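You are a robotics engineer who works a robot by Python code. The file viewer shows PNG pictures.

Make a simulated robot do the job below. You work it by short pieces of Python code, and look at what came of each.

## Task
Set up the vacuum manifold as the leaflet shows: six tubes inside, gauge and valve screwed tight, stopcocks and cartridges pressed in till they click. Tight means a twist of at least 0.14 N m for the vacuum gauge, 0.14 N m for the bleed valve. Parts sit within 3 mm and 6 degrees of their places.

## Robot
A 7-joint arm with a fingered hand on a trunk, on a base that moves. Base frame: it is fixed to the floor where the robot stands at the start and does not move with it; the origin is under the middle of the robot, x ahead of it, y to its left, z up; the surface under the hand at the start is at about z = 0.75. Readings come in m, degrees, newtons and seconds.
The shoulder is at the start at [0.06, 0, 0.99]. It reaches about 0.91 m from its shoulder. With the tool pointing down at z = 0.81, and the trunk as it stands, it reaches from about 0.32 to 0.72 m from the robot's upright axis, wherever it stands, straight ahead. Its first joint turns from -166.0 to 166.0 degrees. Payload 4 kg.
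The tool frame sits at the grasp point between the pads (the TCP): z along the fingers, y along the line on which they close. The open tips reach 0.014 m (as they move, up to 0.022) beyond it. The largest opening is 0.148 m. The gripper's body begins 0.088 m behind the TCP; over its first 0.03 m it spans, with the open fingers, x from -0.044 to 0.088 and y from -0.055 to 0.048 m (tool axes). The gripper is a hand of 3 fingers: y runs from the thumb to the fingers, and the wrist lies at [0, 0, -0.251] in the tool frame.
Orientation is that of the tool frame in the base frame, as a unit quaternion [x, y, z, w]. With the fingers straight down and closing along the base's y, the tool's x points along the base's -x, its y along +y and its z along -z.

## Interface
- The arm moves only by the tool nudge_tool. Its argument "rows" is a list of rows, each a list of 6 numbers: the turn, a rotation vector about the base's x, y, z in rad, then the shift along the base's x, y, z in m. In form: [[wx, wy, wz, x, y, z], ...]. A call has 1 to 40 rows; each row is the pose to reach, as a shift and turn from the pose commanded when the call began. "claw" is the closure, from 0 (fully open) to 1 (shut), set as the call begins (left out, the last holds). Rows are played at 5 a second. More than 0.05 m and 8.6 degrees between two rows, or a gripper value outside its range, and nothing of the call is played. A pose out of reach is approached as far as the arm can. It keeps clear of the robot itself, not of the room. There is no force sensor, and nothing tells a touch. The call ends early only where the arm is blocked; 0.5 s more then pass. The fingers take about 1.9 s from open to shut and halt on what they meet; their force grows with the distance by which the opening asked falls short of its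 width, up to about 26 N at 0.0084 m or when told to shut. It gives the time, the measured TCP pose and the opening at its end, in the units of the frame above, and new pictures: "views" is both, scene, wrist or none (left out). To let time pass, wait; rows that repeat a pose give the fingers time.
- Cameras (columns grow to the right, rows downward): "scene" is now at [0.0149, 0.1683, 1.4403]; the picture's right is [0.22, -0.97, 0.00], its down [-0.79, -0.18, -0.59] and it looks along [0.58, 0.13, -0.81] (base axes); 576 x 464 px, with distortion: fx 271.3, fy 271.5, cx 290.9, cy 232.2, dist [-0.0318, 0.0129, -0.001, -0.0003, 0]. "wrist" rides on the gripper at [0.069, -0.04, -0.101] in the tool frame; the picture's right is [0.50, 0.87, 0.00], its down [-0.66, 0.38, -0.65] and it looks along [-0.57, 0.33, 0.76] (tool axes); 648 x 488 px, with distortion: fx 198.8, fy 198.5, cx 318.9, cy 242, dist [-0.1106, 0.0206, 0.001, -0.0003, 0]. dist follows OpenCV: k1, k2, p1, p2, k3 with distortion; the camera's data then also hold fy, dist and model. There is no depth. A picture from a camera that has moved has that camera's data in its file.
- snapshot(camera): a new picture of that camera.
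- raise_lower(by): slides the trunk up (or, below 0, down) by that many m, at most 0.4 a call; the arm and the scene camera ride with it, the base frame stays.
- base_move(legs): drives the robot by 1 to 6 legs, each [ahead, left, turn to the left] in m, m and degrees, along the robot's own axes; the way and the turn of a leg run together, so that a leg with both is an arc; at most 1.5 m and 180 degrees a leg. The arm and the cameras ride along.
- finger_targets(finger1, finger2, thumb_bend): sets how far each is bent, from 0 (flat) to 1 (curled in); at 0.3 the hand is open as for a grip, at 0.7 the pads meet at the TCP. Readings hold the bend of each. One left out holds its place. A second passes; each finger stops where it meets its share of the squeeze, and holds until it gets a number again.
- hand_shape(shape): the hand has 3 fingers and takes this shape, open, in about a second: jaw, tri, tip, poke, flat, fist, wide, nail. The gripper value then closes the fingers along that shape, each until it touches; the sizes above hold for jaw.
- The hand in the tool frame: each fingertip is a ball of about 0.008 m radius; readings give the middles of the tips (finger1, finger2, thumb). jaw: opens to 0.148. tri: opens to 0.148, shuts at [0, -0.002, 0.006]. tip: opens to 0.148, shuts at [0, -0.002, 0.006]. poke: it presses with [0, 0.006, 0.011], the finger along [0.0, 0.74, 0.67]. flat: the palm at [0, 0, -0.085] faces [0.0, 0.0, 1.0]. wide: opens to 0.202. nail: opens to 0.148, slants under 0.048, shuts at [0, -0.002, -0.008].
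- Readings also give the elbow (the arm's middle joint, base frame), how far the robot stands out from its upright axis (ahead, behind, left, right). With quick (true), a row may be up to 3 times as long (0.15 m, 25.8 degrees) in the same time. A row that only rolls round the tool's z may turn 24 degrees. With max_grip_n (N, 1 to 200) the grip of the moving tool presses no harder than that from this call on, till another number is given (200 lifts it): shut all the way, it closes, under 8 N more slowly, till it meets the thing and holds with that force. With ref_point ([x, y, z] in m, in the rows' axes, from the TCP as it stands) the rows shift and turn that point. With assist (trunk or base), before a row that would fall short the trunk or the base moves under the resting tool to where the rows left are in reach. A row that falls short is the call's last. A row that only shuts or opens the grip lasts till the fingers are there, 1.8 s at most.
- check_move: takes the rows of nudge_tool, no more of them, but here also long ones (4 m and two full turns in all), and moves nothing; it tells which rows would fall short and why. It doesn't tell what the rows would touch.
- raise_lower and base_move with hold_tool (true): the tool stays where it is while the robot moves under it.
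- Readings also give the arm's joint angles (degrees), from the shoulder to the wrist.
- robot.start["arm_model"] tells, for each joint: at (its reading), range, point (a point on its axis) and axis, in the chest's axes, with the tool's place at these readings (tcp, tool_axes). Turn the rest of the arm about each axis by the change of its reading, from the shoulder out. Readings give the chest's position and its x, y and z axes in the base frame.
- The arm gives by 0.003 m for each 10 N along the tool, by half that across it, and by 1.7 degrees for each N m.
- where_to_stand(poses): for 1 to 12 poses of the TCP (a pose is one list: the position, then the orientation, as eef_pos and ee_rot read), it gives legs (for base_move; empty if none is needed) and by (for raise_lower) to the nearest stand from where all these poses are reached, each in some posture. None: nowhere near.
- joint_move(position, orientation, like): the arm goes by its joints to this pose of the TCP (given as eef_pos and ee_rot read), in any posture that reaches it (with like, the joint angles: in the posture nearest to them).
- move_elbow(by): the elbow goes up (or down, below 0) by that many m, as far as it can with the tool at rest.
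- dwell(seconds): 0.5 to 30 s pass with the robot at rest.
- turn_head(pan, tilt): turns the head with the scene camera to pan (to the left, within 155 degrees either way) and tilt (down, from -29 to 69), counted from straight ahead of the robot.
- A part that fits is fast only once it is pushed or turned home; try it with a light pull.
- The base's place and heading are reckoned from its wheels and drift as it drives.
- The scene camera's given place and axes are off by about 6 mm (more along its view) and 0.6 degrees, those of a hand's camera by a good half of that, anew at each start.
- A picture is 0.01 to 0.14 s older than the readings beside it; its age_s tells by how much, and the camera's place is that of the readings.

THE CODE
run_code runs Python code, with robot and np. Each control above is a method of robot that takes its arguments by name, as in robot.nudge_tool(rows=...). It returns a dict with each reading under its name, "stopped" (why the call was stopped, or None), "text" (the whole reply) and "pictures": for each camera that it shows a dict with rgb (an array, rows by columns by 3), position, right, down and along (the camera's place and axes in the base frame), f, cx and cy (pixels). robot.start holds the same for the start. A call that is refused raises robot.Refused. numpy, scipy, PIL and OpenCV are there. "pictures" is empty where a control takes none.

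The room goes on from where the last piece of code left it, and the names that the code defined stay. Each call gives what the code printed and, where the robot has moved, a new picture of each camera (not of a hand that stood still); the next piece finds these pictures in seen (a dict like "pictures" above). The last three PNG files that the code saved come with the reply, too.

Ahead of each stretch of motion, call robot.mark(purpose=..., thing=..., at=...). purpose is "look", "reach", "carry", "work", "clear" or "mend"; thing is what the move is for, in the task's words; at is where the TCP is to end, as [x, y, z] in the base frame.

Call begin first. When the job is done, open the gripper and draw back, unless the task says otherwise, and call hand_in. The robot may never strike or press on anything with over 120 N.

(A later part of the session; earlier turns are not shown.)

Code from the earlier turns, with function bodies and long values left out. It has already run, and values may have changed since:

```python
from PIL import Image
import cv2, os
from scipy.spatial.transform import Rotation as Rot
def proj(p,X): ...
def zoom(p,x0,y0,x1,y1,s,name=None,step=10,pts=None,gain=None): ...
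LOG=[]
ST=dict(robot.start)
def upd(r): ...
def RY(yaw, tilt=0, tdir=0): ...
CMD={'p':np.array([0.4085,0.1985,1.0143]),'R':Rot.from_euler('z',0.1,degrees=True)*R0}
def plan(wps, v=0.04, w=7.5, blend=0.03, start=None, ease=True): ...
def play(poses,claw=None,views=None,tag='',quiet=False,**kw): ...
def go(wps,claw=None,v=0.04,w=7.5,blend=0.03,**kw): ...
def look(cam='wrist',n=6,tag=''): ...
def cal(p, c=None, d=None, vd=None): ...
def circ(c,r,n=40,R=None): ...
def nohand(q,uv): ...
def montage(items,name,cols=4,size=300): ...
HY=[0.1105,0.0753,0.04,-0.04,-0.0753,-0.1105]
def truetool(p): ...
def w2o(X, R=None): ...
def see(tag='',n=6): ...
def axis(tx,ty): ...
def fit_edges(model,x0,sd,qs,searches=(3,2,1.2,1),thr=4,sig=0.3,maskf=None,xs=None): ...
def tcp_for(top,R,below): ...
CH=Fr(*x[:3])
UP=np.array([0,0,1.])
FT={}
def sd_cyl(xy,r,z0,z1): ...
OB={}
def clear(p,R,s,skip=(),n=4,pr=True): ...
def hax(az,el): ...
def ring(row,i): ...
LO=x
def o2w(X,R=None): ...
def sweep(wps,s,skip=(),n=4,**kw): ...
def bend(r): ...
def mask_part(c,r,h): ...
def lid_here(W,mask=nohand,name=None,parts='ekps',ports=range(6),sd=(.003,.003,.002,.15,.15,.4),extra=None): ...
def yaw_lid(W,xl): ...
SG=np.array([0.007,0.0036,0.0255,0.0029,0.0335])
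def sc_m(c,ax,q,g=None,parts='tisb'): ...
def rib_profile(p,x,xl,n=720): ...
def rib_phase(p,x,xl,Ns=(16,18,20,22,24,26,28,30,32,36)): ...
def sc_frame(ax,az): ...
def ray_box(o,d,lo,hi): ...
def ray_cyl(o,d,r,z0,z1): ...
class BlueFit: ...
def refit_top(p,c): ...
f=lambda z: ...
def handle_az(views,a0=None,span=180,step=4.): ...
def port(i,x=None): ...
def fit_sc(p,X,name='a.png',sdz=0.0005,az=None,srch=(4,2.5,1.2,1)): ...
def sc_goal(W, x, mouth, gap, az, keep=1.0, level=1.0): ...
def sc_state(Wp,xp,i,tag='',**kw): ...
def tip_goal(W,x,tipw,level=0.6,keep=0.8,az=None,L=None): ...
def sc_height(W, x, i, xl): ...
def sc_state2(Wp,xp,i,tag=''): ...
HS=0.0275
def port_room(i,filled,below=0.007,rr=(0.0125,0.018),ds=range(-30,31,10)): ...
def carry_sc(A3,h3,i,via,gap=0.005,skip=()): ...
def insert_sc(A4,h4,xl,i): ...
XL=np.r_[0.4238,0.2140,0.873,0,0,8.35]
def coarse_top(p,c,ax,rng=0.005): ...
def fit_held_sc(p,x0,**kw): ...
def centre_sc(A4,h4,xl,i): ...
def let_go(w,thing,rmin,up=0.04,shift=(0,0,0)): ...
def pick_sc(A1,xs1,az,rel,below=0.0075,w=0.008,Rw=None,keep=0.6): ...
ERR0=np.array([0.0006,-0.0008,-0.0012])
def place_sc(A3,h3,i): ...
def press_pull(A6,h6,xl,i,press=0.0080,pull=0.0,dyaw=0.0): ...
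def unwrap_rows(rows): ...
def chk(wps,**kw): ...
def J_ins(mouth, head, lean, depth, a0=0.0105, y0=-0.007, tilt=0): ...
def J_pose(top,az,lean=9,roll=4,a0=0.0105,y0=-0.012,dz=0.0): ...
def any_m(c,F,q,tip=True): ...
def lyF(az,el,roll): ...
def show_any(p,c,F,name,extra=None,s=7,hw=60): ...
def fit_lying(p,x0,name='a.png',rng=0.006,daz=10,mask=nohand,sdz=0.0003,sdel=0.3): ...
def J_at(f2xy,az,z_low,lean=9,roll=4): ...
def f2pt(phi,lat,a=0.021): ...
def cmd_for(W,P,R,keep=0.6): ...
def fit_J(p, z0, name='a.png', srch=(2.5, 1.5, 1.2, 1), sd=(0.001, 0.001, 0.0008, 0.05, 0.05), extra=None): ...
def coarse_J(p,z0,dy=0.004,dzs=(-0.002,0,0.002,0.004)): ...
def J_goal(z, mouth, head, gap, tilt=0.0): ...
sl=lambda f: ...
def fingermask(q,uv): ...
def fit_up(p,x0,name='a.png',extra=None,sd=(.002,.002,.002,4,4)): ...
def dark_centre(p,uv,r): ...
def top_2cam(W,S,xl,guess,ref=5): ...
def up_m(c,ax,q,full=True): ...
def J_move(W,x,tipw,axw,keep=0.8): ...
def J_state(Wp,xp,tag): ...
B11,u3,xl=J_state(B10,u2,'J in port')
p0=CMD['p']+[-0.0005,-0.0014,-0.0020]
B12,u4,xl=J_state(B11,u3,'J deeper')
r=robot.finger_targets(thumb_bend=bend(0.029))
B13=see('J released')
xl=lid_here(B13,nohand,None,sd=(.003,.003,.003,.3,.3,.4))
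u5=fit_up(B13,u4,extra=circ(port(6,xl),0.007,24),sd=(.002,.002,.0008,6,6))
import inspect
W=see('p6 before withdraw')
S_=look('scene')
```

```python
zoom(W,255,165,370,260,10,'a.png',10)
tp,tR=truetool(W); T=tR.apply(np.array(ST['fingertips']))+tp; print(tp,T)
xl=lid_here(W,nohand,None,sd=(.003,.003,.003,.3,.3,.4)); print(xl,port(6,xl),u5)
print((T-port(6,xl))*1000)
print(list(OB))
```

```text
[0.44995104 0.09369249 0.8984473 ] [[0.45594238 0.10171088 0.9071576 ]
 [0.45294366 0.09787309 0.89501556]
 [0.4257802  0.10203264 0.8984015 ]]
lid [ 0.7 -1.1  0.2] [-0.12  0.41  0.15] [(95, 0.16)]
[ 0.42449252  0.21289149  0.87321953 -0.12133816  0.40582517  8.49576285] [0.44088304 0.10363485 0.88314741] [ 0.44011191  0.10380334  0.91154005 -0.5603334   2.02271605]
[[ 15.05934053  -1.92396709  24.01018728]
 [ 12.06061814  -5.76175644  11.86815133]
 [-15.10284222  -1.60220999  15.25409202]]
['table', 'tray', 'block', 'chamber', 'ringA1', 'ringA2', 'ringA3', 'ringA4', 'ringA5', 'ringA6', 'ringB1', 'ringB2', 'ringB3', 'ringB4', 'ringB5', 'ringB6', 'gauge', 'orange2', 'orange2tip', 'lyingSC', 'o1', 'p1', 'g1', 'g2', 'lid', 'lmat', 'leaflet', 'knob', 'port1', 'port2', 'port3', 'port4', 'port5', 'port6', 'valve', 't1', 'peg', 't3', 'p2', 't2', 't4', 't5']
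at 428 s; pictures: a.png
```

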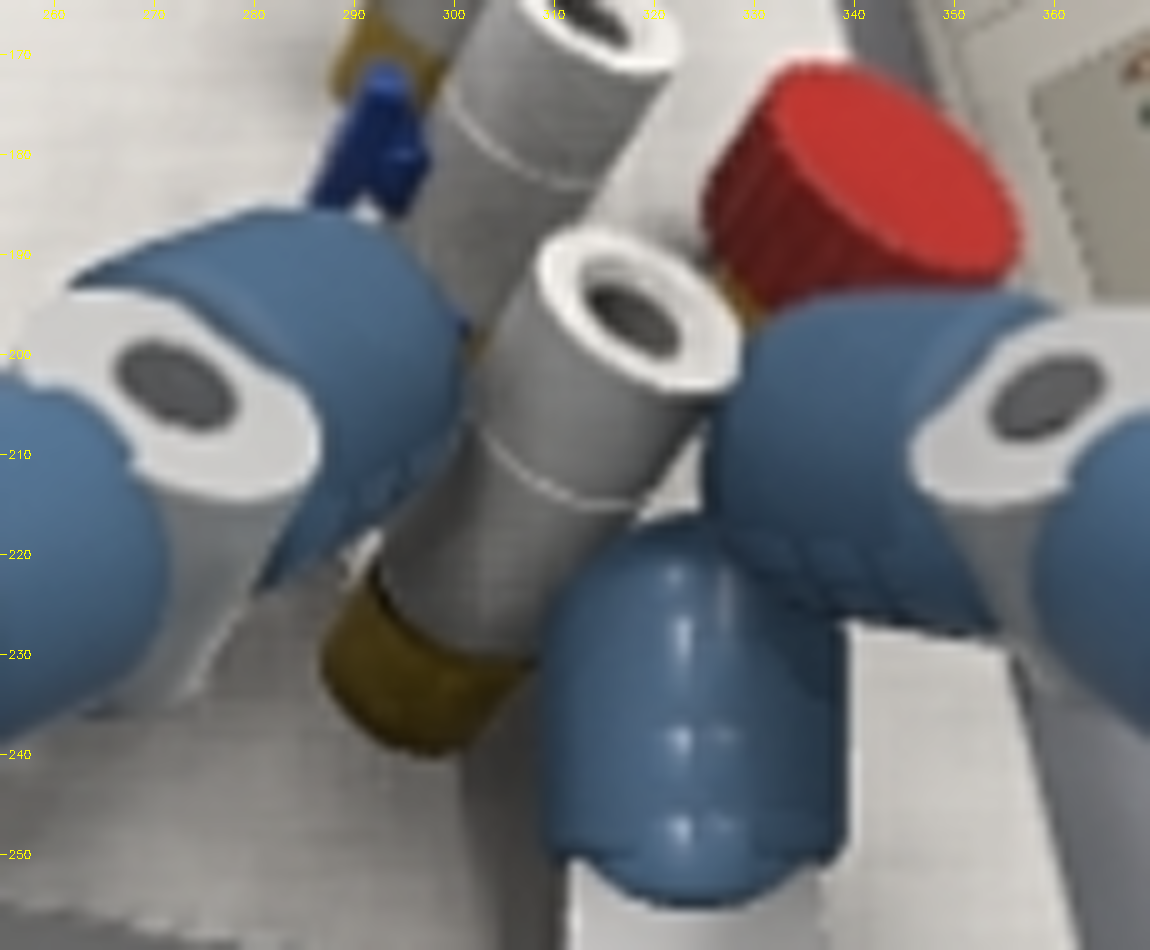

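```python
OB.pop('lyingSC',None); OB['t6']=sd_cyl(u5[:2],0.007,0.88,u5[2])
print(HY, np.linalg.norm(port(6)-port(5)))
port_room(6,[1,2,3,4,5],ds=range(-80,11,10))
p0,Ra=CMD['p'].copy(),CMD['R']; Rv=RY(-80); rv=(Rv*Ra.inv()).as_rotvec(); Rf=lambda f:Rot.from_rotvec(rv*f)*Ra
pe=w2o(np.r_[u5[:2],0.957])-ERR0
wps=[(p0+[0,-0.007,0.003],Ra,0.005),(p0+[0,-0.024,0.022],Rf(0.1),0.02),(p0+[-0.002,-0.018,0.055],Rf(0.5)),(pe,Rv)]
sweep(wps,[0.0115,0.006,0.0245],n=6,blend=0.008); print(chk(wps,blend=0.008)); ps=plan(wps,blend=0.008); print(len(ps))
for p,R in ps[:8]: print((p-p0).round(4),clear(*o2w(p,R),[0.0115,0.006,0.0245],pr=False)[:3])
```

```text
[0.1105, 0.0753, 0.04, -0.04, -0.0753, -0.1105] 0.035199999999999995
  port 6 [1, 2, 3, 4, 5] -80 [[(-3.9, 't6', 'f2tip'), (10.8, 't5', 'f1tip')], [(1.6, 't6', 'f2tip'), (10.8, 't5', 'f1tip')]]
  port 6 [1, 2, 3, 4, 5] -70 [[(-3.9, 't6', 'f2tip'), (6.8, 't5', 'f1tip')], [(1.6, 't6', 'f2tip'), (6.4, 't5', 'f1tip')]]
  port 6 [1, 2, 3, 4, 5] -60 [[(-3.8, 't6', 'f2tip'), (3.1, 't5', 'f1tip')], [(1.7, 't6', 'f2tip'), (1.9, 't5', 'f1tip')]]
  port 6 [1, 2, 3, 4, 5] -50 [[(-3.8, 't6', 'f2tip'), (-0.1, 't5', 'f1tip')], [(-2.3, 't5', 'f1tip'), (1.7, 't6', 'f2tip')]]
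  port 6 [1, 2, 3, 4, 5] -40 [[(-3.7, 't6', 'f2tip'), (-2.3, 't5', 'f1tip')], [(-4.9, 't5', 'f1tip'), (1.8, 't6', 'f2tip')]]
  port 6 [1, 2, 3, 4, 5] -30 [[(-3.5, 't6', 'f2tip'), (-3.0, 't5', 'f1tip')], [(-6.1, 't5', 'f1tip'), (1.9, 't6', 'f2tip')]]
  port 6 [1, 2, 3, 4, 5] -20 [[(-3.4, 't6', 'thtip'), (-2.3, 't5', 'f1tip')], [(-4.9, 't5', 'f1tip'), (2.0, 't6', 'thtip')]]
  port 6 [1, 2, 3, 4, 5] -10 [[(-3.6, 't6', 'thtip'), (-0.1, 't5', 'f1tip')], [(-2.3, 't5', 'f1tip'), (1.9, 't6', 'thtip')]]
  port 6 [1, 2, 3, 4, 5] 0 [[(-3.7, 't6', 'thtip'), (3.1, 't5', 'f1tip')], [(1.8, 't6', 'thtip'), (1.9, 't5', 'f1tip')]]
  port 6 [1, 2, 3, 4, 5] 10 [[(-3.8, 't6', 'thtip'), (6.8, 't5', 'f1tip')], [(1.7, 't6', 'thtip'), (6.4, 't5', 'f1tip')]]
[(-1.8, 't6', 'f2tip', 0.0), (2.6, 'lid', 'f2tip', 0.0), (5.4, 'port6', 'f2tip', 0.0), (11.7, 'chamber', 'f2tip', 0.0), (28.3, 't5', 'thtip', 0.0), (32.4, 'port5', 'thtip', 0.0)]
every row is in reach
fingertips at the last pose, as now bent (base frame): [[0.442, 0.113, 0.95], [0.443, 0.1, 0.952], [0.414, 0.098, 0.95]]
15
[ 0.     -0.0034  0.0015] [(-2.5, 't6', 'f2tip'), (1.6, 'lid', 'f2tip'), (4.5, 'port6', 'f2tip')]
[-0.     -0.0079  0.0049] [(0.6, 't6', 'f2tip'), (7.0, 'lid', 'f2tip'), (9.1, 'port6', 'f2tip')]
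[-0.     -0.017   0.0141] [(8.5, 't6', 'f2tip'), (20.6, 'lid', 'f2tip'), (21.0, 'port6', 'f2tip')]
[-0.0002 -0.0234  0.0252] [(15.6, 't6', 'f2tip'), (33.5, 'port6', 'f2tip'), (34.7, 'lid', 'f2tip')]
[-0.0006 -0.0221  0.0325] [(17.4, 't6', 'f2tip'), (38.9, 'port6', 'f2tip'), (42.1, 'lid', 'f2tip')]
[-0.0011 -0.0208  0.0397] [(20.9, 't6', 'f2tip'), (44.8, 'port6', 'f2tip'), (49.4, 'lid', 'f2tip')]
[-0.0015 -0.0195  0.0469] [(25.6, 't6', 'f2tip'), (51.1, 'port6', 'f2tip'), (53.6, 't5', 'f1tip')]
[-0.002  -0.0179  0.0537] [(30.7, 't6', 'f2tip'), (55.6, 't5', 'f1tip'), (57.2, 'port6', 'f2tip')]
at 428 s; pictures: scene, wrist
```

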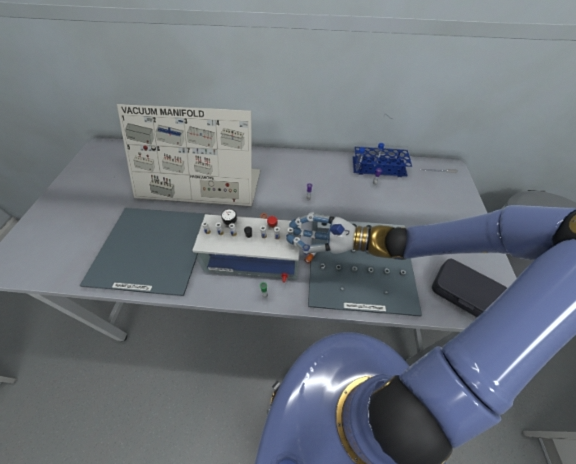

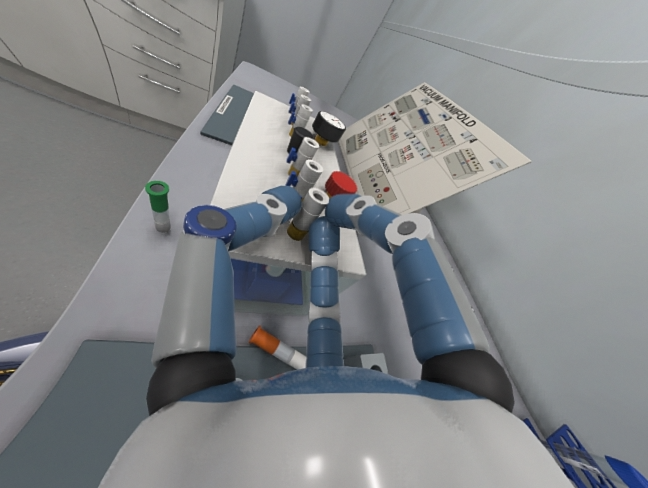

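```python
robot.mark(purpose='clear',thing='stopcock',at=pe.tolist())
go(wps,blend=0.008)
A1=see('above port 6',6); xl=lid_here(A1,nohand,None,sd=(.003,.003,.003,.3,.3,.4))
xs=fit_sc(A1,u5[:3],'a.png',sdz=0.001); print((xs-port(6,xl))*1000)
a,cst,im=handle_az([(A1,xs,UP,False)],140,90); print(a,cst); Image.fromarray(im).save('b.png')
```

```text
t 430.9 cmd [0.4385 0.1037 0.9582] err mm [ 2.3 -1.8 -1.2] deg [ 0.2  -0.47  0.3 ] w 0.0216 J [-3.1, 17.6, 40.4, 100.0, -12.6, 66.5, 36.8] chest z 0.989
view 232 pts 5 med 0.26 [1.6 0.2 1.2] [ 0.08 -0.07 -0.04]
lid [ 0.1  0.  -1. ] [-0.1   0.4   0.03] [(87, 0.14)]
sc [0.4395 0.1054 0.9109] [(47, 0.14)] in tool [ 2.  -1.3 45.6] err [ 1.2 -1.  -1.6]
[-0.57579158  0.70322506 29.01492069]
144.99311347621435 0.5341643267884741
at 431 s; pictures: scene, wrist, a.png, b.png
```

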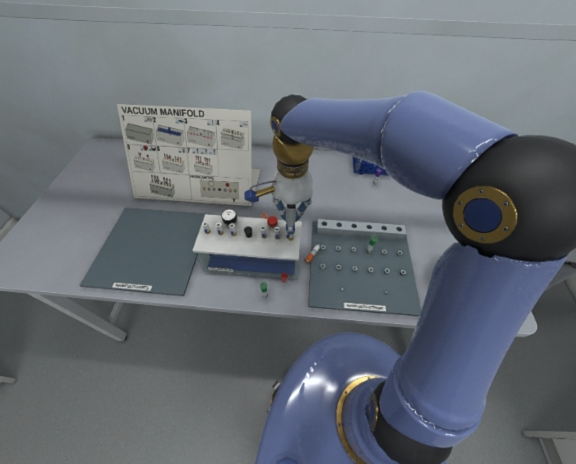

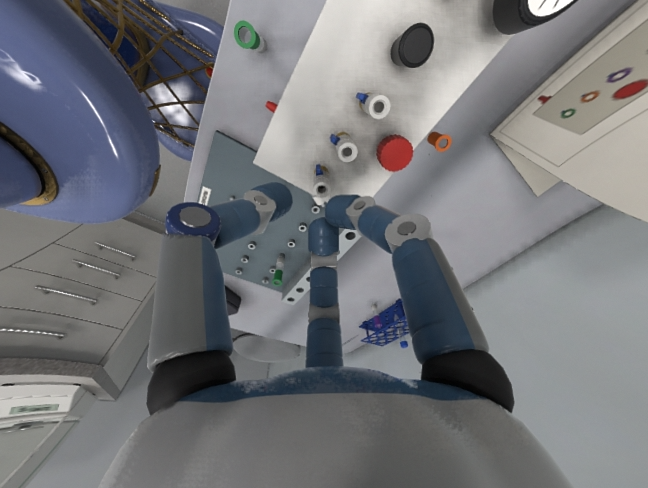

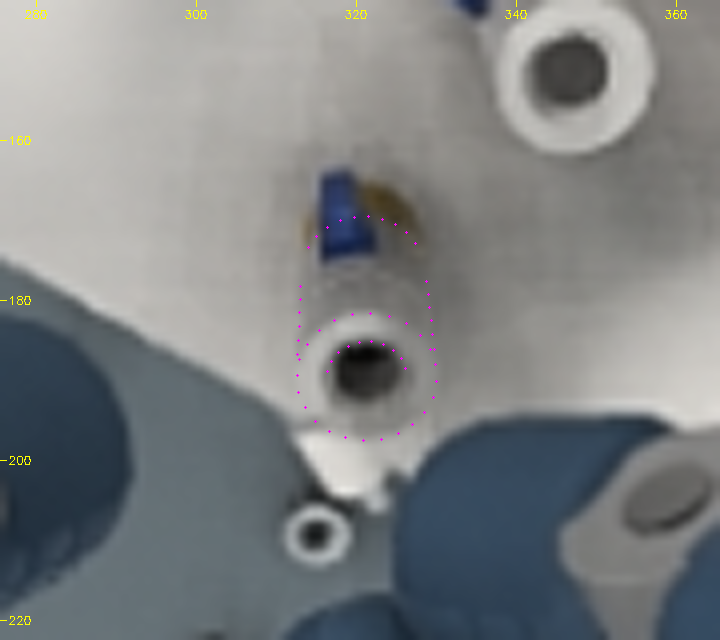

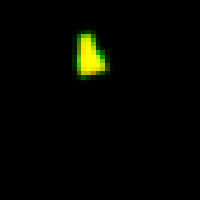

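```python
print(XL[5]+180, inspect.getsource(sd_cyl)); X=np.array([[*port(5)[:2],0.93]]); print(0.93-OB['t5'](X)-port(5)[2])
hand_f=lambda a,top:np.array([top+hax(a,0)*r+hax(a+90,0)*w_-UP*d for r in(0.0098,0.0124) for w_ in(-0.0012,0.0012) for d in(0.0109,0.014)])
for below in(0.005,0.006,0.007):
  for lift in (0,0.002):
    out=[]
    for f1az in(85,98,108,113,118,128):
        R=RY(f1az-150); P=tcp_for(port(6)+UP*(0.029+lift),R,below)
        out.append([c for c in clear(P,R,0.0135,skip=('t6','port6'),pr=False) if c[1]=='t5'][0][0])
    out2=[]
    for f1az in(85,98,108,113,118,128):
        R=RY(f1az-150); P=tcp_for(port(6)+UP*(0.029),R,below)
        out2.append([c for c in clear(P,R,0.0175,skip=('t6','port6'),pr=False) if c[1]=='t5'][0][0])
    print(below,lift,out,'open',out2)
  print('  handle gap',[(off,round(1000*(np.linalg.norm(hand_f(off,np.zeros(3))-[0.0138,0,-below],axis=1).min()-0.008),1)) for off in(25,30,35,40,45)])
```

```text
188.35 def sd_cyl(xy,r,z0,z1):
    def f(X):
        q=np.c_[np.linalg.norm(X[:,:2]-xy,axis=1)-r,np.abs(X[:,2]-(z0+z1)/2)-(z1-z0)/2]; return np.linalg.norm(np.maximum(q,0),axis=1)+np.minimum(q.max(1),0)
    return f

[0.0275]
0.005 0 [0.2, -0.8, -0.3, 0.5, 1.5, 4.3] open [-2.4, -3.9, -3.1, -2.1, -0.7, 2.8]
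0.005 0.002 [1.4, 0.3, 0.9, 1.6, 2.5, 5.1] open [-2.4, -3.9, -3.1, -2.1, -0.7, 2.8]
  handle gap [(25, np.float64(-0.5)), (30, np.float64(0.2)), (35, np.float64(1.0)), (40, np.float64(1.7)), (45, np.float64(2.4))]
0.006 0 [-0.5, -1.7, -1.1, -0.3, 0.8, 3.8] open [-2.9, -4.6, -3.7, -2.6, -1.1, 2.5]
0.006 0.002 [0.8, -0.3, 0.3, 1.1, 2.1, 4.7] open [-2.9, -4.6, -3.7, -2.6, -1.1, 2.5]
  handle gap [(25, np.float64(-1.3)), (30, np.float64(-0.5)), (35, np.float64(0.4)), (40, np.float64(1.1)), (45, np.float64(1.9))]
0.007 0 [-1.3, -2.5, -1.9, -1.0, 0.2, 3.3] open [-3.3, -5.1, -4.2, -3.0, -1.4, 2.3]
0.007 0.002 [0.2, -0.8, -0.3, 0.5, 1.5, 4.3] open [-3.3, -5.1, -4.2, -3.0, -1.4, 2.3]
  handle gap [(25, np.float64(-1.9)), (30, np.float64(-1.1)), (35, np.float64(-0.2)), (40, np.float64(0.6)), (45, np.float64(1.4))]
at 431 s; pictures: none, as the robot has not moved
```

```python
for lean in(6,9):
 for below in(0.0065,0.0075):
  for s,top in((0.0135,0.029),(0.0135,0.031),(0.0175,0.029),(0.0135,0.0265),(0.0172,0.0275)):
    out=[]
    for f1az in(75,80,85,98,118,123,128):
        R=RY(f1az-150,lean,f1az); P=tcp_for(port(6)+UP*top,R,below)
        out.append([c for c in clear(P,R,s,skip=('t6','port6'),pr=False) if c[1]=='t5'][0][0])
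    print(lean,below,s,top,out)
R=RY(80-150,7,80); print(clear(tcp_for(port(6)+UP*0.029,R,0.007),R,0.0175,skip=('t6','port6'),pr=False)[:4]); R=RY(123-150,7,123); print(clear(tcp_for(port(6)+UP*0.0265,R,0.007),R,0.0175,skip=('t6','port6'),pr=False)[:4])
```

```text
6 0.0065 0.0135 0.029 [3.3, 2.2, 1.4, 0.3, 2.5, 3.7, 5.0]
6 0.0065 0.0135 0.031 [4.2, 3.2, 2.4, 1.4, 3.4, 4.5, 5.7]
6 0.0065 0.0175 0.029 [1.4, -0.0, -1.2, -2.5, 0.3, 1.8, 3.5]
6 0.0065 0.0135 0.0265 [2.1, 0.8, -0.2, -1.3, 1.1, 2.4, 4.0]
6 0.0065 0.0172 0.0275 [0.9, -0.6, -1.8, -3.3, -0.2, 1.3, 3.1]
6 0.0075 0.0135 0.029 [3.0, 1.8, 0.9, -0.1, 2.1, 3.3, 4.7]
6 0.0075 0.0135 0.031 [3.7, 2.7, 1.8, 0.8, 2.9, 4.0, 5.3]
6 0.0075 0.0175 0.029 [1.0, -0.5, -1.8, -3.2, -0.2, 1.4, 3.1]
6 0.0075 0.0135 0.0265 [1.5, 0.2, -0.9, -2.1, 0.5, 1.9, 3.5]
6 0.0075 0.0172 0.0275 [0.6, -1.0, -2.2, -3.8, -0.6, 1.0, 2.8]
9 0.0065 0.0135 0.029 [4.1, 3.1, 2.2, 1.3, 3.3, 4.4, 5.6]
9 0.0065 0.0135 0.031 [5.0, 4.1, 3.3, 2.5, 4.3, 5.3, 6.5]
9 0.0065 0.0175 0.029 [2.3, 1.0, -0.0, -1.2, 1.3, 2.6, 4.2]
9 0.0065 0.0135 0.0265 [3.1, 2.0, 1.1, 0.1, 2.2, 3.4, 4.8]
9 0.0065 0.0172 0.0275 [1.7, 0.3, -0.8, -2.1, 0.6, 2.1, 3.7]
9 0.0075 0.0135 0.029 [3.7, 2.6, 1.8, 0.8, 2.9, 4.0, 5.2]
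9 0.0075 0.0135 0.031 [4.5, 3.5, 2.8, 1.9, 3.8, 4.8, 6.0]
9 0.0075 0.0175 0.029 [1.8, 0.4, -0.7, -2.0, 0.7, 2.2, 3.8]
9 0.0075 0.0135 0.0265 [2.5, 1.3, 0.4, -0.7, 1.6, 2.9, 4.3]
9 0.0075 0.0172 0.0275 [1.3, -0.2, -1.3, -2.7, 0.2, 1.7, 3.3]
[(0.0, 't5', 'f1tip'), (18.2, 'port5', 'f1tip'), (21.6, 'lid', 'f2tip'), (25.9, 'valve', 'f1tip')]
[(1.0, 't5', 'f1tip'), (16.7, 'port5', 'f1tip'), (19.1, 'lid', 'f2tip'), (28.9, 't4', 'f1tip')]
at 431 s; pictures: none, as the robot has not moved
```

```python
OB['t6']=sd_cyl(xs[:2],0.007,0.88,xs[2])
A3,h3=pick_sc(A1,xs,145,0,below=0.007,w=0.008,Rw=RY(80-150,7,80))
```

```text
t 432.3 cmd [0.4376 0.1036 0.9101] err mm [ 0.5 -2.7 -2. ] deg [ 0.27 -0.33  0.12] w 0.0284 J [2.4, 18.0, 42.2, 109.5, -9.2, 52.1, 23.2] chest z 0.989
view 233 pts 12 med 0.13 [ 0.4 -1.  -0.3] [ 0.   -0.03 -0.11]
sc [0.4398 0.1042 0.9108] [(50, 0.13)] in tool [ 2.3  1.4 -1.4] err [ 0.7 -2.8 -1. ]
miss [1.  0.8 0.2]
handle 143.4 0.51
t 433.6 cmd [0.4376 0.1036 0.9101] err mm [ 0.4 -2.9 -1.9] deg [ 0.2  -0.42  0.12] w 0.0128 J [2.3, 18.0, 42.2, 109.5, -9.2, 52.1, 23.2] chest z 0.989
[[0.0108, 0.0061, 0.0048], [-0.0096, 0.0047, 0.0059], [-0.0001, -0.0113, 0.0045]] (array([0.0009603 , 0.00014987]), np.float64(0.011498856871573534)) 0.0128
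view 234 pts 11 med 0.14 [ 0.3 -1.  -0.2] [ 0.   -0.04 -0.12]
held sc [0.4388 0.1038 0.9125] [ -1.1  -0.7 143.9] [(30, 0.21)] blue 0.58 top in tool [ 2.7  0.6 -2.9] tip in tool [-0.7 -0.6 30.4] rel az 4.1 err [ 0.6 -3.  -0.8]
at 434 s; pictures: scene, wrist, a.png, b.png
```

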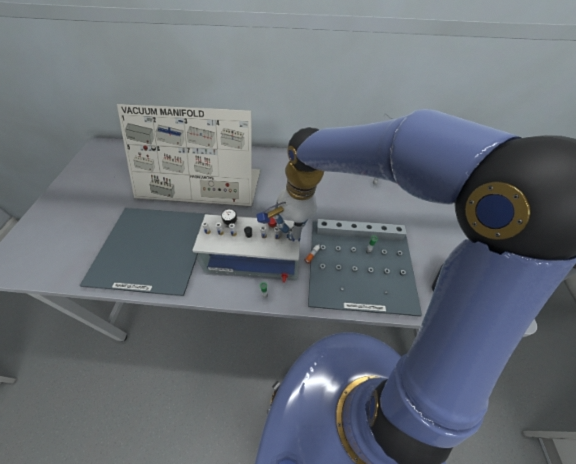

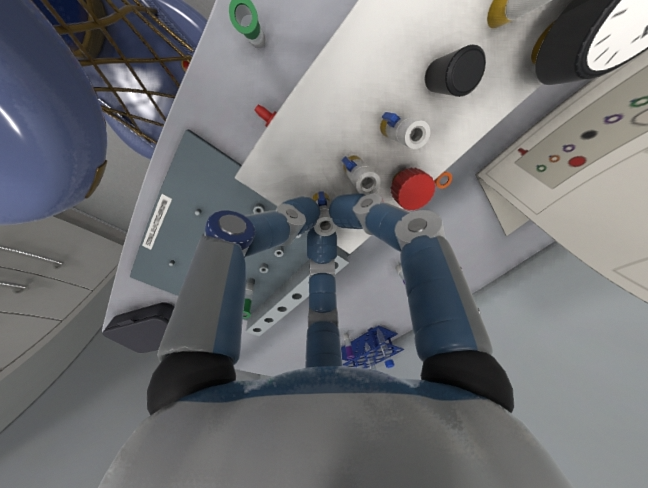

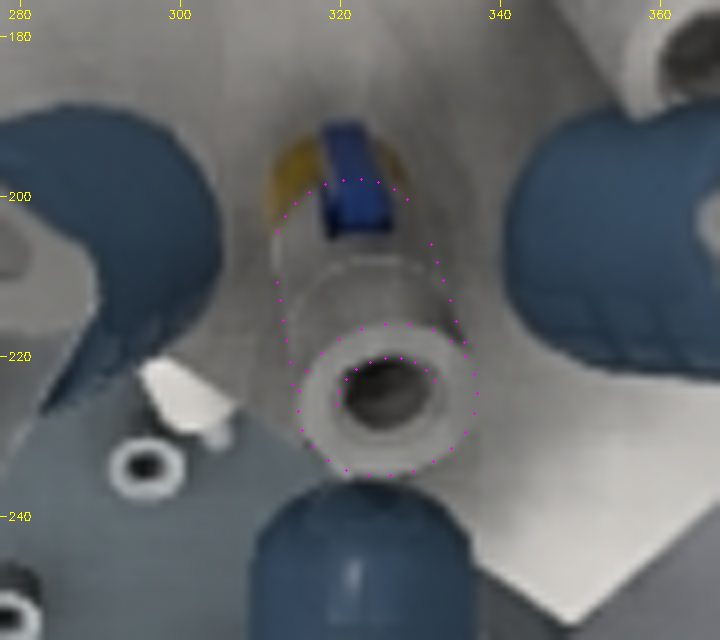

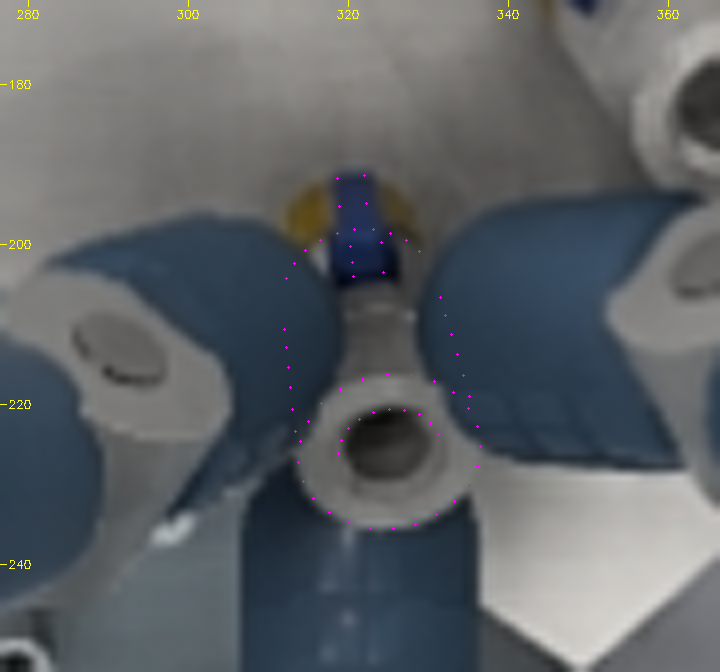

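```python
xl=lid_here(A3,mask_part(h3[:3],0.012,0.03),None); print((h3[:3]-port(6,xl))*1000)
tp,tR=truetool(A3); c=CMD['p']+(h3[:3]-tp); p0,Ra=CMD['p'].copy(),CMD['R']; da=xl[5]+180-h3[5]
lat=np.r_[np.clip(port(6,xl)[:2]-h3[:2],-0.001,0.001),0]*0.7; print(da,lat)
ps=[]
for f,dz in zip(np.arange(1,7)/6,(0.001,0.0015,0.0015,0.001,0.0005,0)):
    Z=Rot.from_euler('z',da*f,degrees=True); ps.append((c+Z.apply(p0-c)+UP*dz+lat*f,Z*Ra))
robot.mark(purpose='work',thing='stopcock',at=ps[-1][0].tolist())
play(ps)
A6,h6,xl=sc_state(A3,h3,6,'turned',sda=3.0)
```

```text
lid [ 0.4 -0.7  0.1] [ 0.    0.46 -0.04] [(83, 0.13)]
[-1.49404252 -0.0755928  29.70746326]
44.39583457821573 [7.00000000e-04 5.29149626e-05 0.00000000e+00]
t 435.3 cmd [0.4399 0.1046 0.9101] err mm [ 0.  -0.6 -1.4] deg [ 0.16 -0.33  0.4 ] w 0.0134 J [8.6, 25.8, 52.2, 104.1, -15.7, 59.7, -16.1] chest z 0.9892
view 235 pts 15 med 0.23 [-0.3 -0.4  0.4] [ 0.06 -0.   -0.25]
lid [-0.3  1.   0.5] [-0.28  0.07  0.05] [(94, 0.24)]
held sc [0.4397 0.1067 0.9117] [1.000e-01 9.000e-01 1.921e+02] [(31, 0.17)] blue 0.70 top in tool [ 3.2  1.1 -2.8] tip in tool [-0.4 -1.3 30.4] rel az 7.7 err [ 1.1 -1.  -1.6]
tip off mouth [-0.   0.4 -5.5] top [ 0.1  0.9 28. ] handle off 3.7 [[0.0118, 0.0061, 0.005], [-0.0096, 0.0064, 0.0039], [-0.0004, -0.0107, 0.0044]] 0.0134
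at 435 s; pictures: scene, wrist, b.png
```

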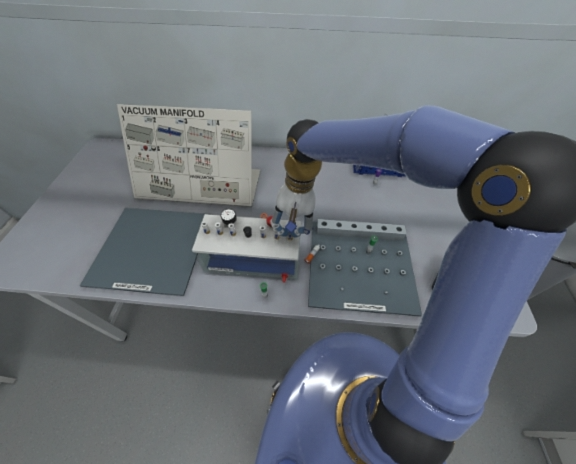

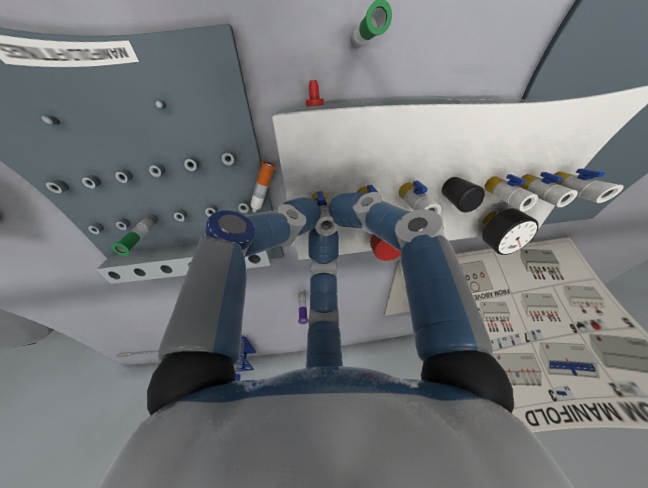

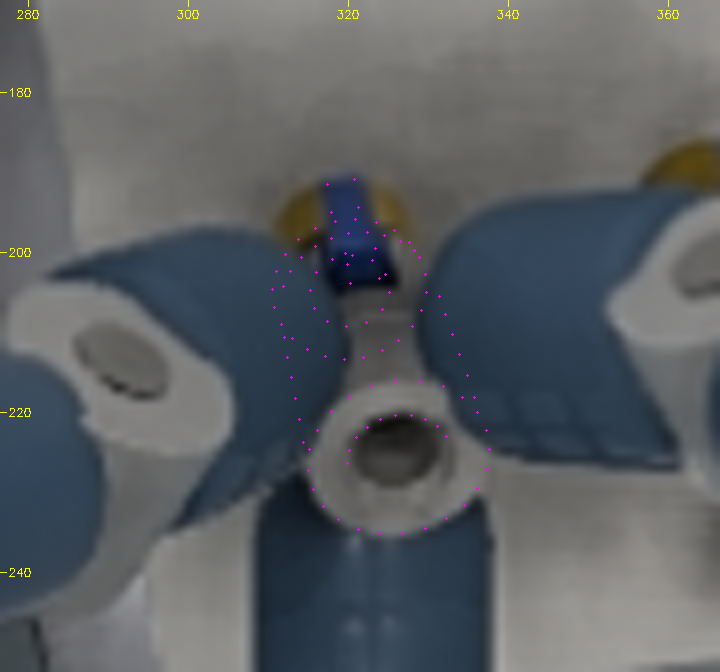

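```python
A7,h7,xl7=press_pull(A6,h6,xl,6,press=0.0085,dyaw=-2.0)
```

```text
t 436.3 cmd [0.4402 0.1041 0.9026] err mm [ 1.9 -1.   4. ] deg [ 0.17 -0.37  0.26] w 0.0139 J [8.2, 25.7, 51.5, 104.6, -15.6, 58.8, -14.3] chest z 0.9893
t 437.2 cmd [0.4402 0.1041 0.9111] err mm [ 1.5 -2.9 -0.8] deg [ 0.09 -0.24  0.41] w 0.0125 J [8.7, 25.2, 51.7, 104.4, -15.1, 59.4, -14.8] chest z 0.9892
view 236 pts 16 med 0.20 [-0.1 -1.7  0.6] [ 0.02  0.   -0.09]
lid [0.2 0.2 2.3] [-0.83  0.67  0.22] [(93, 0.24)]
held sc [0.4401 0.1057 0.9136] [-1.000e-01  5.000e-01  1.925e+02] [(28, 0.12)] blue 0.47 top in tool [ 4.   1.5 -3.5] tip in tool [ 0.4 -0.6 29.8] rel az 10.1 err [ 1.6 -2.2 -1.4]
port [0.8 0.4 3.9] top [-0.5  0.6 27. ] handle off 3.9 height (np.float64(26.0), np.float64(0.59), np.float64(26.0)) [[0.012, 0.0071, 0.0044], [-0.0085, 0.0059, 0.0033], [0.0006, -0.0095, 0.0039]] 0.0125
at 437 s; pictures: scene, wrist, b.png
```

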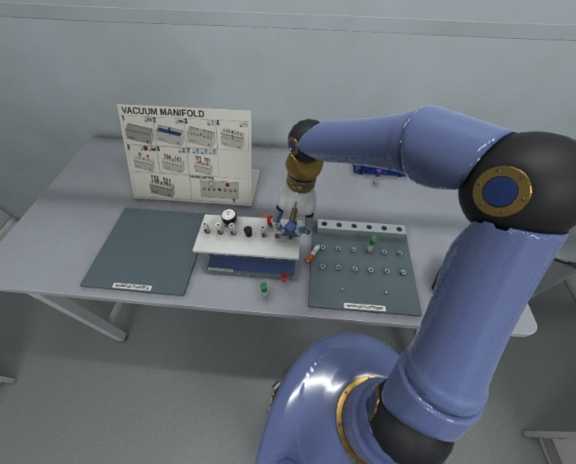

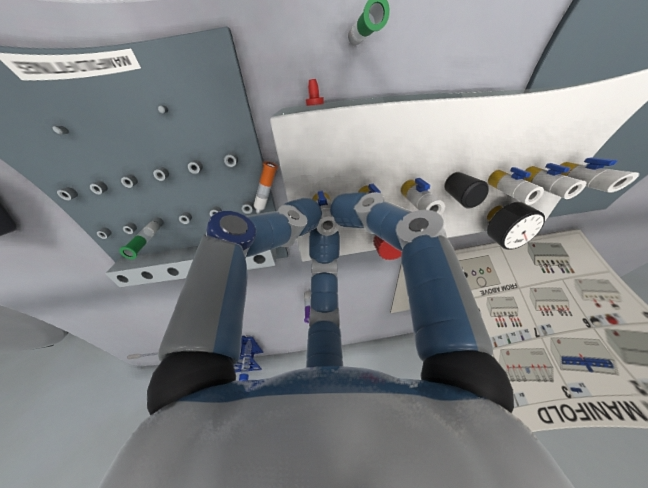

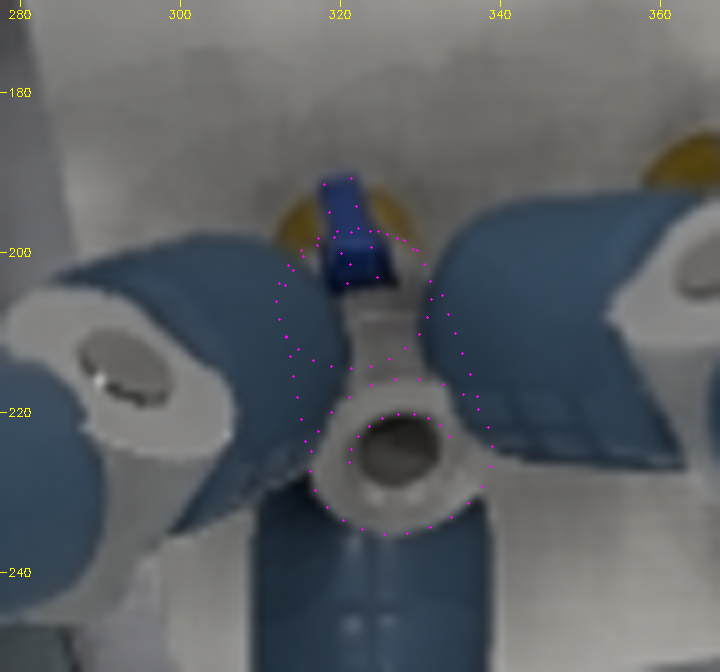

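```python
robot.mark(purpose='clear',thing='stopcock',at=(CMD['p']-UP*0.0035).tolist())
play([(CMD['p']+[-0.0005,0,-0.0033],CMD['R'])])
ok=let_go(0.027,'stopcock',0.0163)
A8=see('released 6',6); xl=lid_here(A8,nohand,None,sd=(.003,.003,.003,.6,.6,.4))
xs=fit_sc(A8,port(6,xl)+UP*0.0265,'a.png',sdz=0.001); print(ok,(xs-port(6,xl))*1000)
a,cst,im=handle_az([(A8,xs,UP,False)],188,20); print(a,cst,a-xl[5]-180)
OB['t6']=sd_cyl(port(6)[:2],0.007,0.88,port(6)[2]+HS)
```

```text
t 437.9 cmd [0.4397 0.1041 0.9078] err mm [ 0.7 -1.5 -2.7] deg [ 0.17 -0.37  0.26] w 0.0125 J [8.4, 25.4, 51.6, 104.7, -15.3, 59.0, -14.5] chest z 0.9892
let go [[0.0182, 0.0108, 0.0057], [-0.018, 0.0116, 0.0058], [-0.0005, -0.0209, 0.0067]] 0.0212
view 237 pts 17 med 0.21 [-0.3 -0.8 -0.1] [ 0.05  0.01 -0.17]
lid [-0.6  1.1  0.5] [-0.08  0.77  0.  ] [(93, 0.24)]
sc [0.4391 0.1061 0.9102] [(55, 0.2)] in tool [ 3.6  1.4 -2.6] err [ 0.8 -1.5 -0.6]
True [-0.29304599  0.27916209 26.87352785]
192.20184782265423 0.2667341317902637 3.8479205544018384
at 440 s; pictures: scene, wrist, a.png
```

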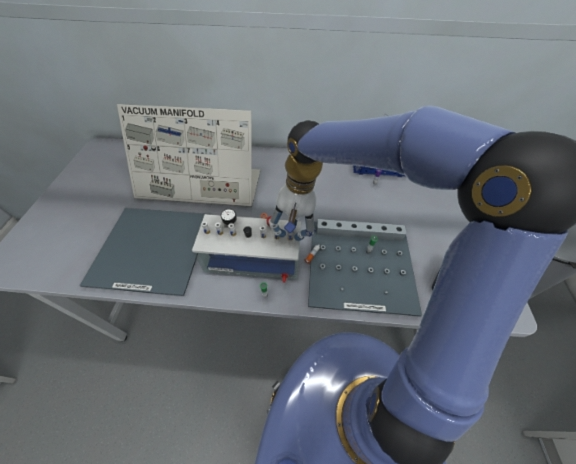

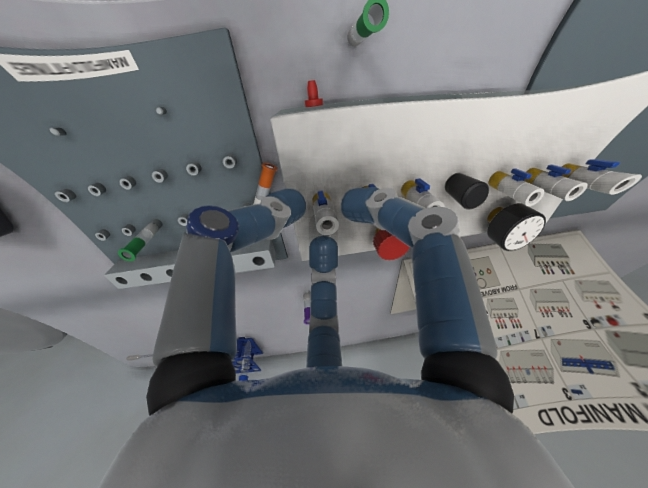

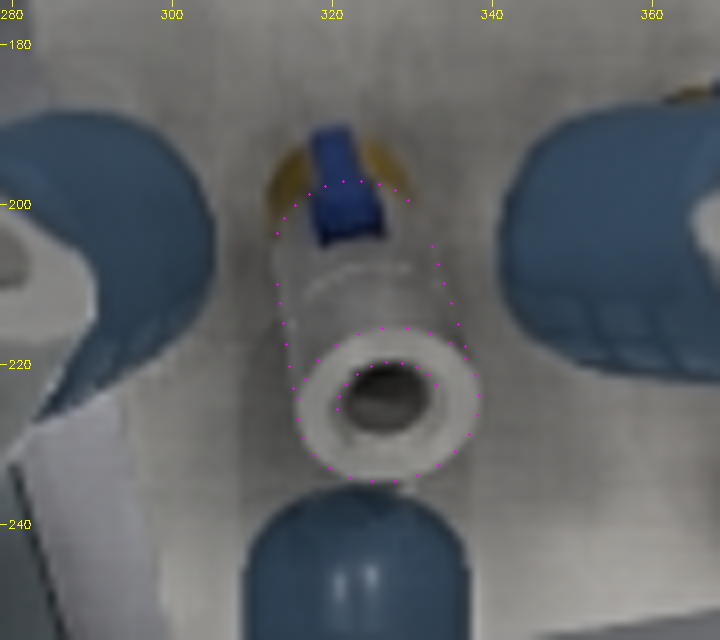

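```python
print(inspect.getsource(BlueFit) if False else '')
q=cal(A8); d=q['position']-xs; print('cam az',np.degrees(np.arctan2(d[1],d[0]))%360)
g=np.r_[SG[0],0.004,SG[2:]]
x,s,st=fit_edges(lambda x,q:sc_m(x[:3],axis(x[3],x[4]),q,g,'tisb'),np.r_[xs,0,0],[.002,.002,.001,2,2],[q],searches=(1.2,1),thr=4); print(x,s,st)
print('free tilt',handle_az([(A8,x[:3],axis(x[3],x[4]),False)],190,12)[:2],'lid axis',handle_az([(A8,port(6,xl)+UP*0.0269,UP,False)],190,12)[:2])
def handles(ids,ports=range(1,7)):
    out={i:[] for i in ports}
    for k in ids:
        W=LOG[k]; q=cal(W)
        for i in ports:
            top=port(i)+UP*0.0268; d=q['position']-top; az=np.degrees(np.arctan2(d[1],d[0]))%360; uv=proj(q,top-UP*0.015)[0]
            if abs((az-188+180)%360-180)>55 or np.linalg.norm(d)>0.26 or not(30<uv[0]<620 and 20<uv[1]<460): continue
            try:
                xx,s,st=fit_edges(lambda x,q:sc_m(x,UP,q,g,'ti'),top,[.003,.003,.0005],[q],searches=(4,2.5,1.2,1),thr=6)
                xx,s,st=fit_edges(lambda x,q:sc_m(x,UP,q,g,'tisb'),top,[.003,.003,.0005],[q],searches=(1.2,1),thr=4,xs=xx)
                a,c,_=handle_az([(W,xx,UP,False)],188,20)
                if st[0][0]>=42 and c<0.7: out[i].append((k,round(az),round(float(a-188.35),1),round(float(c),2)))
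            except Exception as e: pass
    for i in ports: print(i,out[i])
    return out
print([(k,LOG[k].get('tag'),LOG[k].get('cam')) for k in range(160,len(LOG))])
```

```text
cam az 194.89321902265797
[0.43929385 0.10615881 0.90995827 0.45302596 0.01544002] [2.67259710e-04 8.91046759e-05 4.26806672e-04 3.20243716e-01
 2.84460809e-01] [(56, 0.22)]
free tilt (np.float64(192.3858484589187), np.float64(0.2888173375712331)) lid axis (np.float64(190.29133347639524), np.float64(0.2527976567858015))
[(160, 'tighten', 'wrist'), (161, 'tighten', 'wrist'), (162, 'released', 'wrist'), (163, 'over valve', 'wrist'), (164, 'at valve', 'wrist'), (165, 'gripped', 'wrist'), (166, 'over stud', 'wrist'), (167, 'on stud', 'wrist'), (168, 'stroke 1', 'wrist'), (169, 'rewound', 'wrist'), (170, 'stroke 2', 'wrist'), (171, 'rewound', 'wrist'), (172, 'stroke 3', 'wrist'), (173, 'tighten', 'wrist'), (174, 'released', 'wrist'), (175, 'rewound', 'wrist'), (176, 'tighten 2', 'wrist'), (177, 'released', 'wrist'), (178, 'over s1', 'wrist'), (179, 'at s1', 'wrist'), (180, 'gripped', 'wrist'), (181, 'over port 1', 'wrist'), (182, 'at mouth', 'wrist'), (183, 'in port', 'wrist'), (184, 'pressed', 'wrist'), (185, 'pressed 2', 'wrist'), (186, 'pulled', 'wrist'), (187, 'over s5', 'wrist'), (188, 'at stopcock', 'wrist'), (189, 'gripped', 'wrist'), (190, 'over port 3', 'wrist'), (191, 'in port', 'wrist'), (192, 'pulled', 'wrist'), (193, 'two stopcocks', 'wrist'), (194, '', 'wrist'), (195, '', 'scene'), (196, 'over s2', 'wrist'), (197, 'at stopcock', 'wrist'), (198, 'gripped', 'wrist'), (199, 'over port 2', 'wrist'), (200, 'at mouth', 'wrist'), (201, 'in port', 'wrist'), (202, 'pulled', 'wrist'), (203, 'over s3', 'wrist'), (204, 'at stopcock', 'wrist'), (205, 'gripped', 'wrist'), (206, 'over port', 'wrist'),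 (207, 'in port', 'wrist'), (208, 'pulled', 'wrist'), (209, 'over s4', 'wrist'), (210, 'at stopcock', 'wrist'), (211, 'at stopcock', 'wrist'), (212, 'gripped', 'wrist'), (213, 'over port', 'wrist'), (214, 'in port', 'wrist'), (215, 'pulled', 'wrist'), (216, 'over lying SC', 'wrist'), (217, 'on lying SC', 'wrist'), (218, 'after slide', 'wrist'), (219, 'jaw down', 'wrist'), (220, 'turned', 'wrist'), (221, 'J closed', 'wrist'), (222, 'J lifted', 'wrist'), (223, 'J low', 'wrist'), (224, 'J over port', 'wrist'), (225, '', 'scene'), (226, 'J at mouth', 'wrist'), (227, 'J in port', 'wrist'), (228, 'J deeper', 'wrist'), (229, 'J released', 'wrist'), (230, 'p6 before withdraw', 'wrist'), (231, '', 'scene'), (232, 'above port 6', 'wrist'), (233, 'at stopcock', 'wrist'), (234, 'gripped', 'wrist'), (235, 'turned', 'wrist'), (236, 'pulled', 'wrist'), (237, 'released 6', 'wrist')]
at 440 s; pictures: none, as the robot has not moved
```

```python
H_=handles([190,191,192,199,200,201,202,206,207,208,213,214,215,232,233,235,237])
```

```text
1 [(190, 228, -0.1, 0.27), (191, 228, -0.5, 0.39), (192, 226, -0.2, 0.35)]
2 []
3 [(192, 179, -1.6, 0.64)]
4 [(208, 199, 5.0, 0.37), (233, 217, 3.2, 0.54)]
5 [(233, 184, 2.1, 0.45)]
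6 [(237, 194, 3.8, 0.26)]
at 440 s; pictures: none, as the robot has not moved
```

```python
print(LO,[ring('A',i).round(4) for i in(1,2)],[ring('B',i).round(4) for i in(1,2,3,4)],CH)
for k in('tray','block','chamber','lid','ringA1','ringB1','peg','o1','orange2'):
    f=OB[k]; print(k,{n:(c.cell_contents if not isinstance(c.cell_contents,Rot) else c.cell_contents.as_euler('xyz',degrees=True)) for n,c in zip(f.__code__.co_freevars,f.__closure__)})
print(FT)
a=hax(162.5,0); mid=np.array(LO[:3])-a*0.035
montage([(LOG[k],mid,0.055,None) for k in(224,226,230,235,236,237)],'a.png',3,420)
```

```text
[ 4.43868836e-01  5.43728279e-02  7.66338036e-01  1.62454075e+02
 -8.95629644e-02] [array([0.4379, 0.0092, 0.769 ]), array([ 0.4446, -0.0363,  0.769 ])] [array([0.5022, 0.0187, 0.769 ]), array([ 0.5089, -0.0268,  0.769 ]), array([ 0.5156, -0.0723,  0.769 ]), array([ 0.5223, -0.1178,  0.769 ])] <Fr object at 0x7f7d79f407d0>
tray {'F': <Fr object at 0x7f7d79eb3dd0>, 'c': array([ 0.026, -0.115,  0.75 ]), 'h': array([0.144 , 0.149 , 0.0094])}
block {'F': <Fr object at 0x7f7d79eb3dd0>, 'c': [0.1355, -0.115, 0.76], 'h': [0.0165, 0.134, 0.0343]}
chamber {'fs': [<function sd_box.<locals>.f at 0x7f7d79d8d4e0>, <function sd_box.<locals>.f at 0x7f7d79d8c4a0>, <function sd_box.<locals>.f at 0x7f7d79d8c9a0>, <function sd_box.<locals>.f at 0x7f7d79d8c2c0>]}
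lid {'F': <Fr object at 0x7f7d79bb12b0>, 'c': array([0.   , 0.   , 0.868]), 'h': array([0.06 , 0.135, 0.005])}
ringA1 {'r': 0.0065, 'xy': array([0.43790748, 0.00923196]), 'z0': 0.75, 'z1': 0.769}
ringB1 {'r': 0.0065, 'xy': array([0.50221377, 0.01870301]), 'z0': 0.75, 'z1': 0.769}
peg {'r': 0.0037, 'xy': array([ 0.39972948, -0.1729556 ]), 'z0': 0.75, 'z1': 0.767}
o1 {'r': 0.0095, 'xy': array([0.5371415 , 0.21045314]), 'z0': 0.75, 'z1': np.float64(0.8213974924530728)}
orange2 {'a': array([0.44863621, 0.05286548, 0.76634585]), 'b': array([0.49535646, 0.03809346, 0.76642245]), 'r': 0.008}
{'open': (array([ 0.0828,  0.0773, -0.0198,  0.0658, -0.0495]), array([ 0.08134199,  0.0772    , -0.0203    ,  0.0666    , -0.0505    ])), 'half': (array([ 0.0361,  0.0441, -0.0185,  0.0607, -0.0464]), array([ 0.03608462,  0.0509    , -0.015     ,  0.0593    , -0.0462    ])), 'shut': (array([ 0.0142,  0.0257, -0.0173,  0.0469, -0.0418]), array([ 0.01192686,  0.0299    , -0.0142    ,  0.0442    , -0.0424    ]))}
at 440 s; pictures: a.png
```

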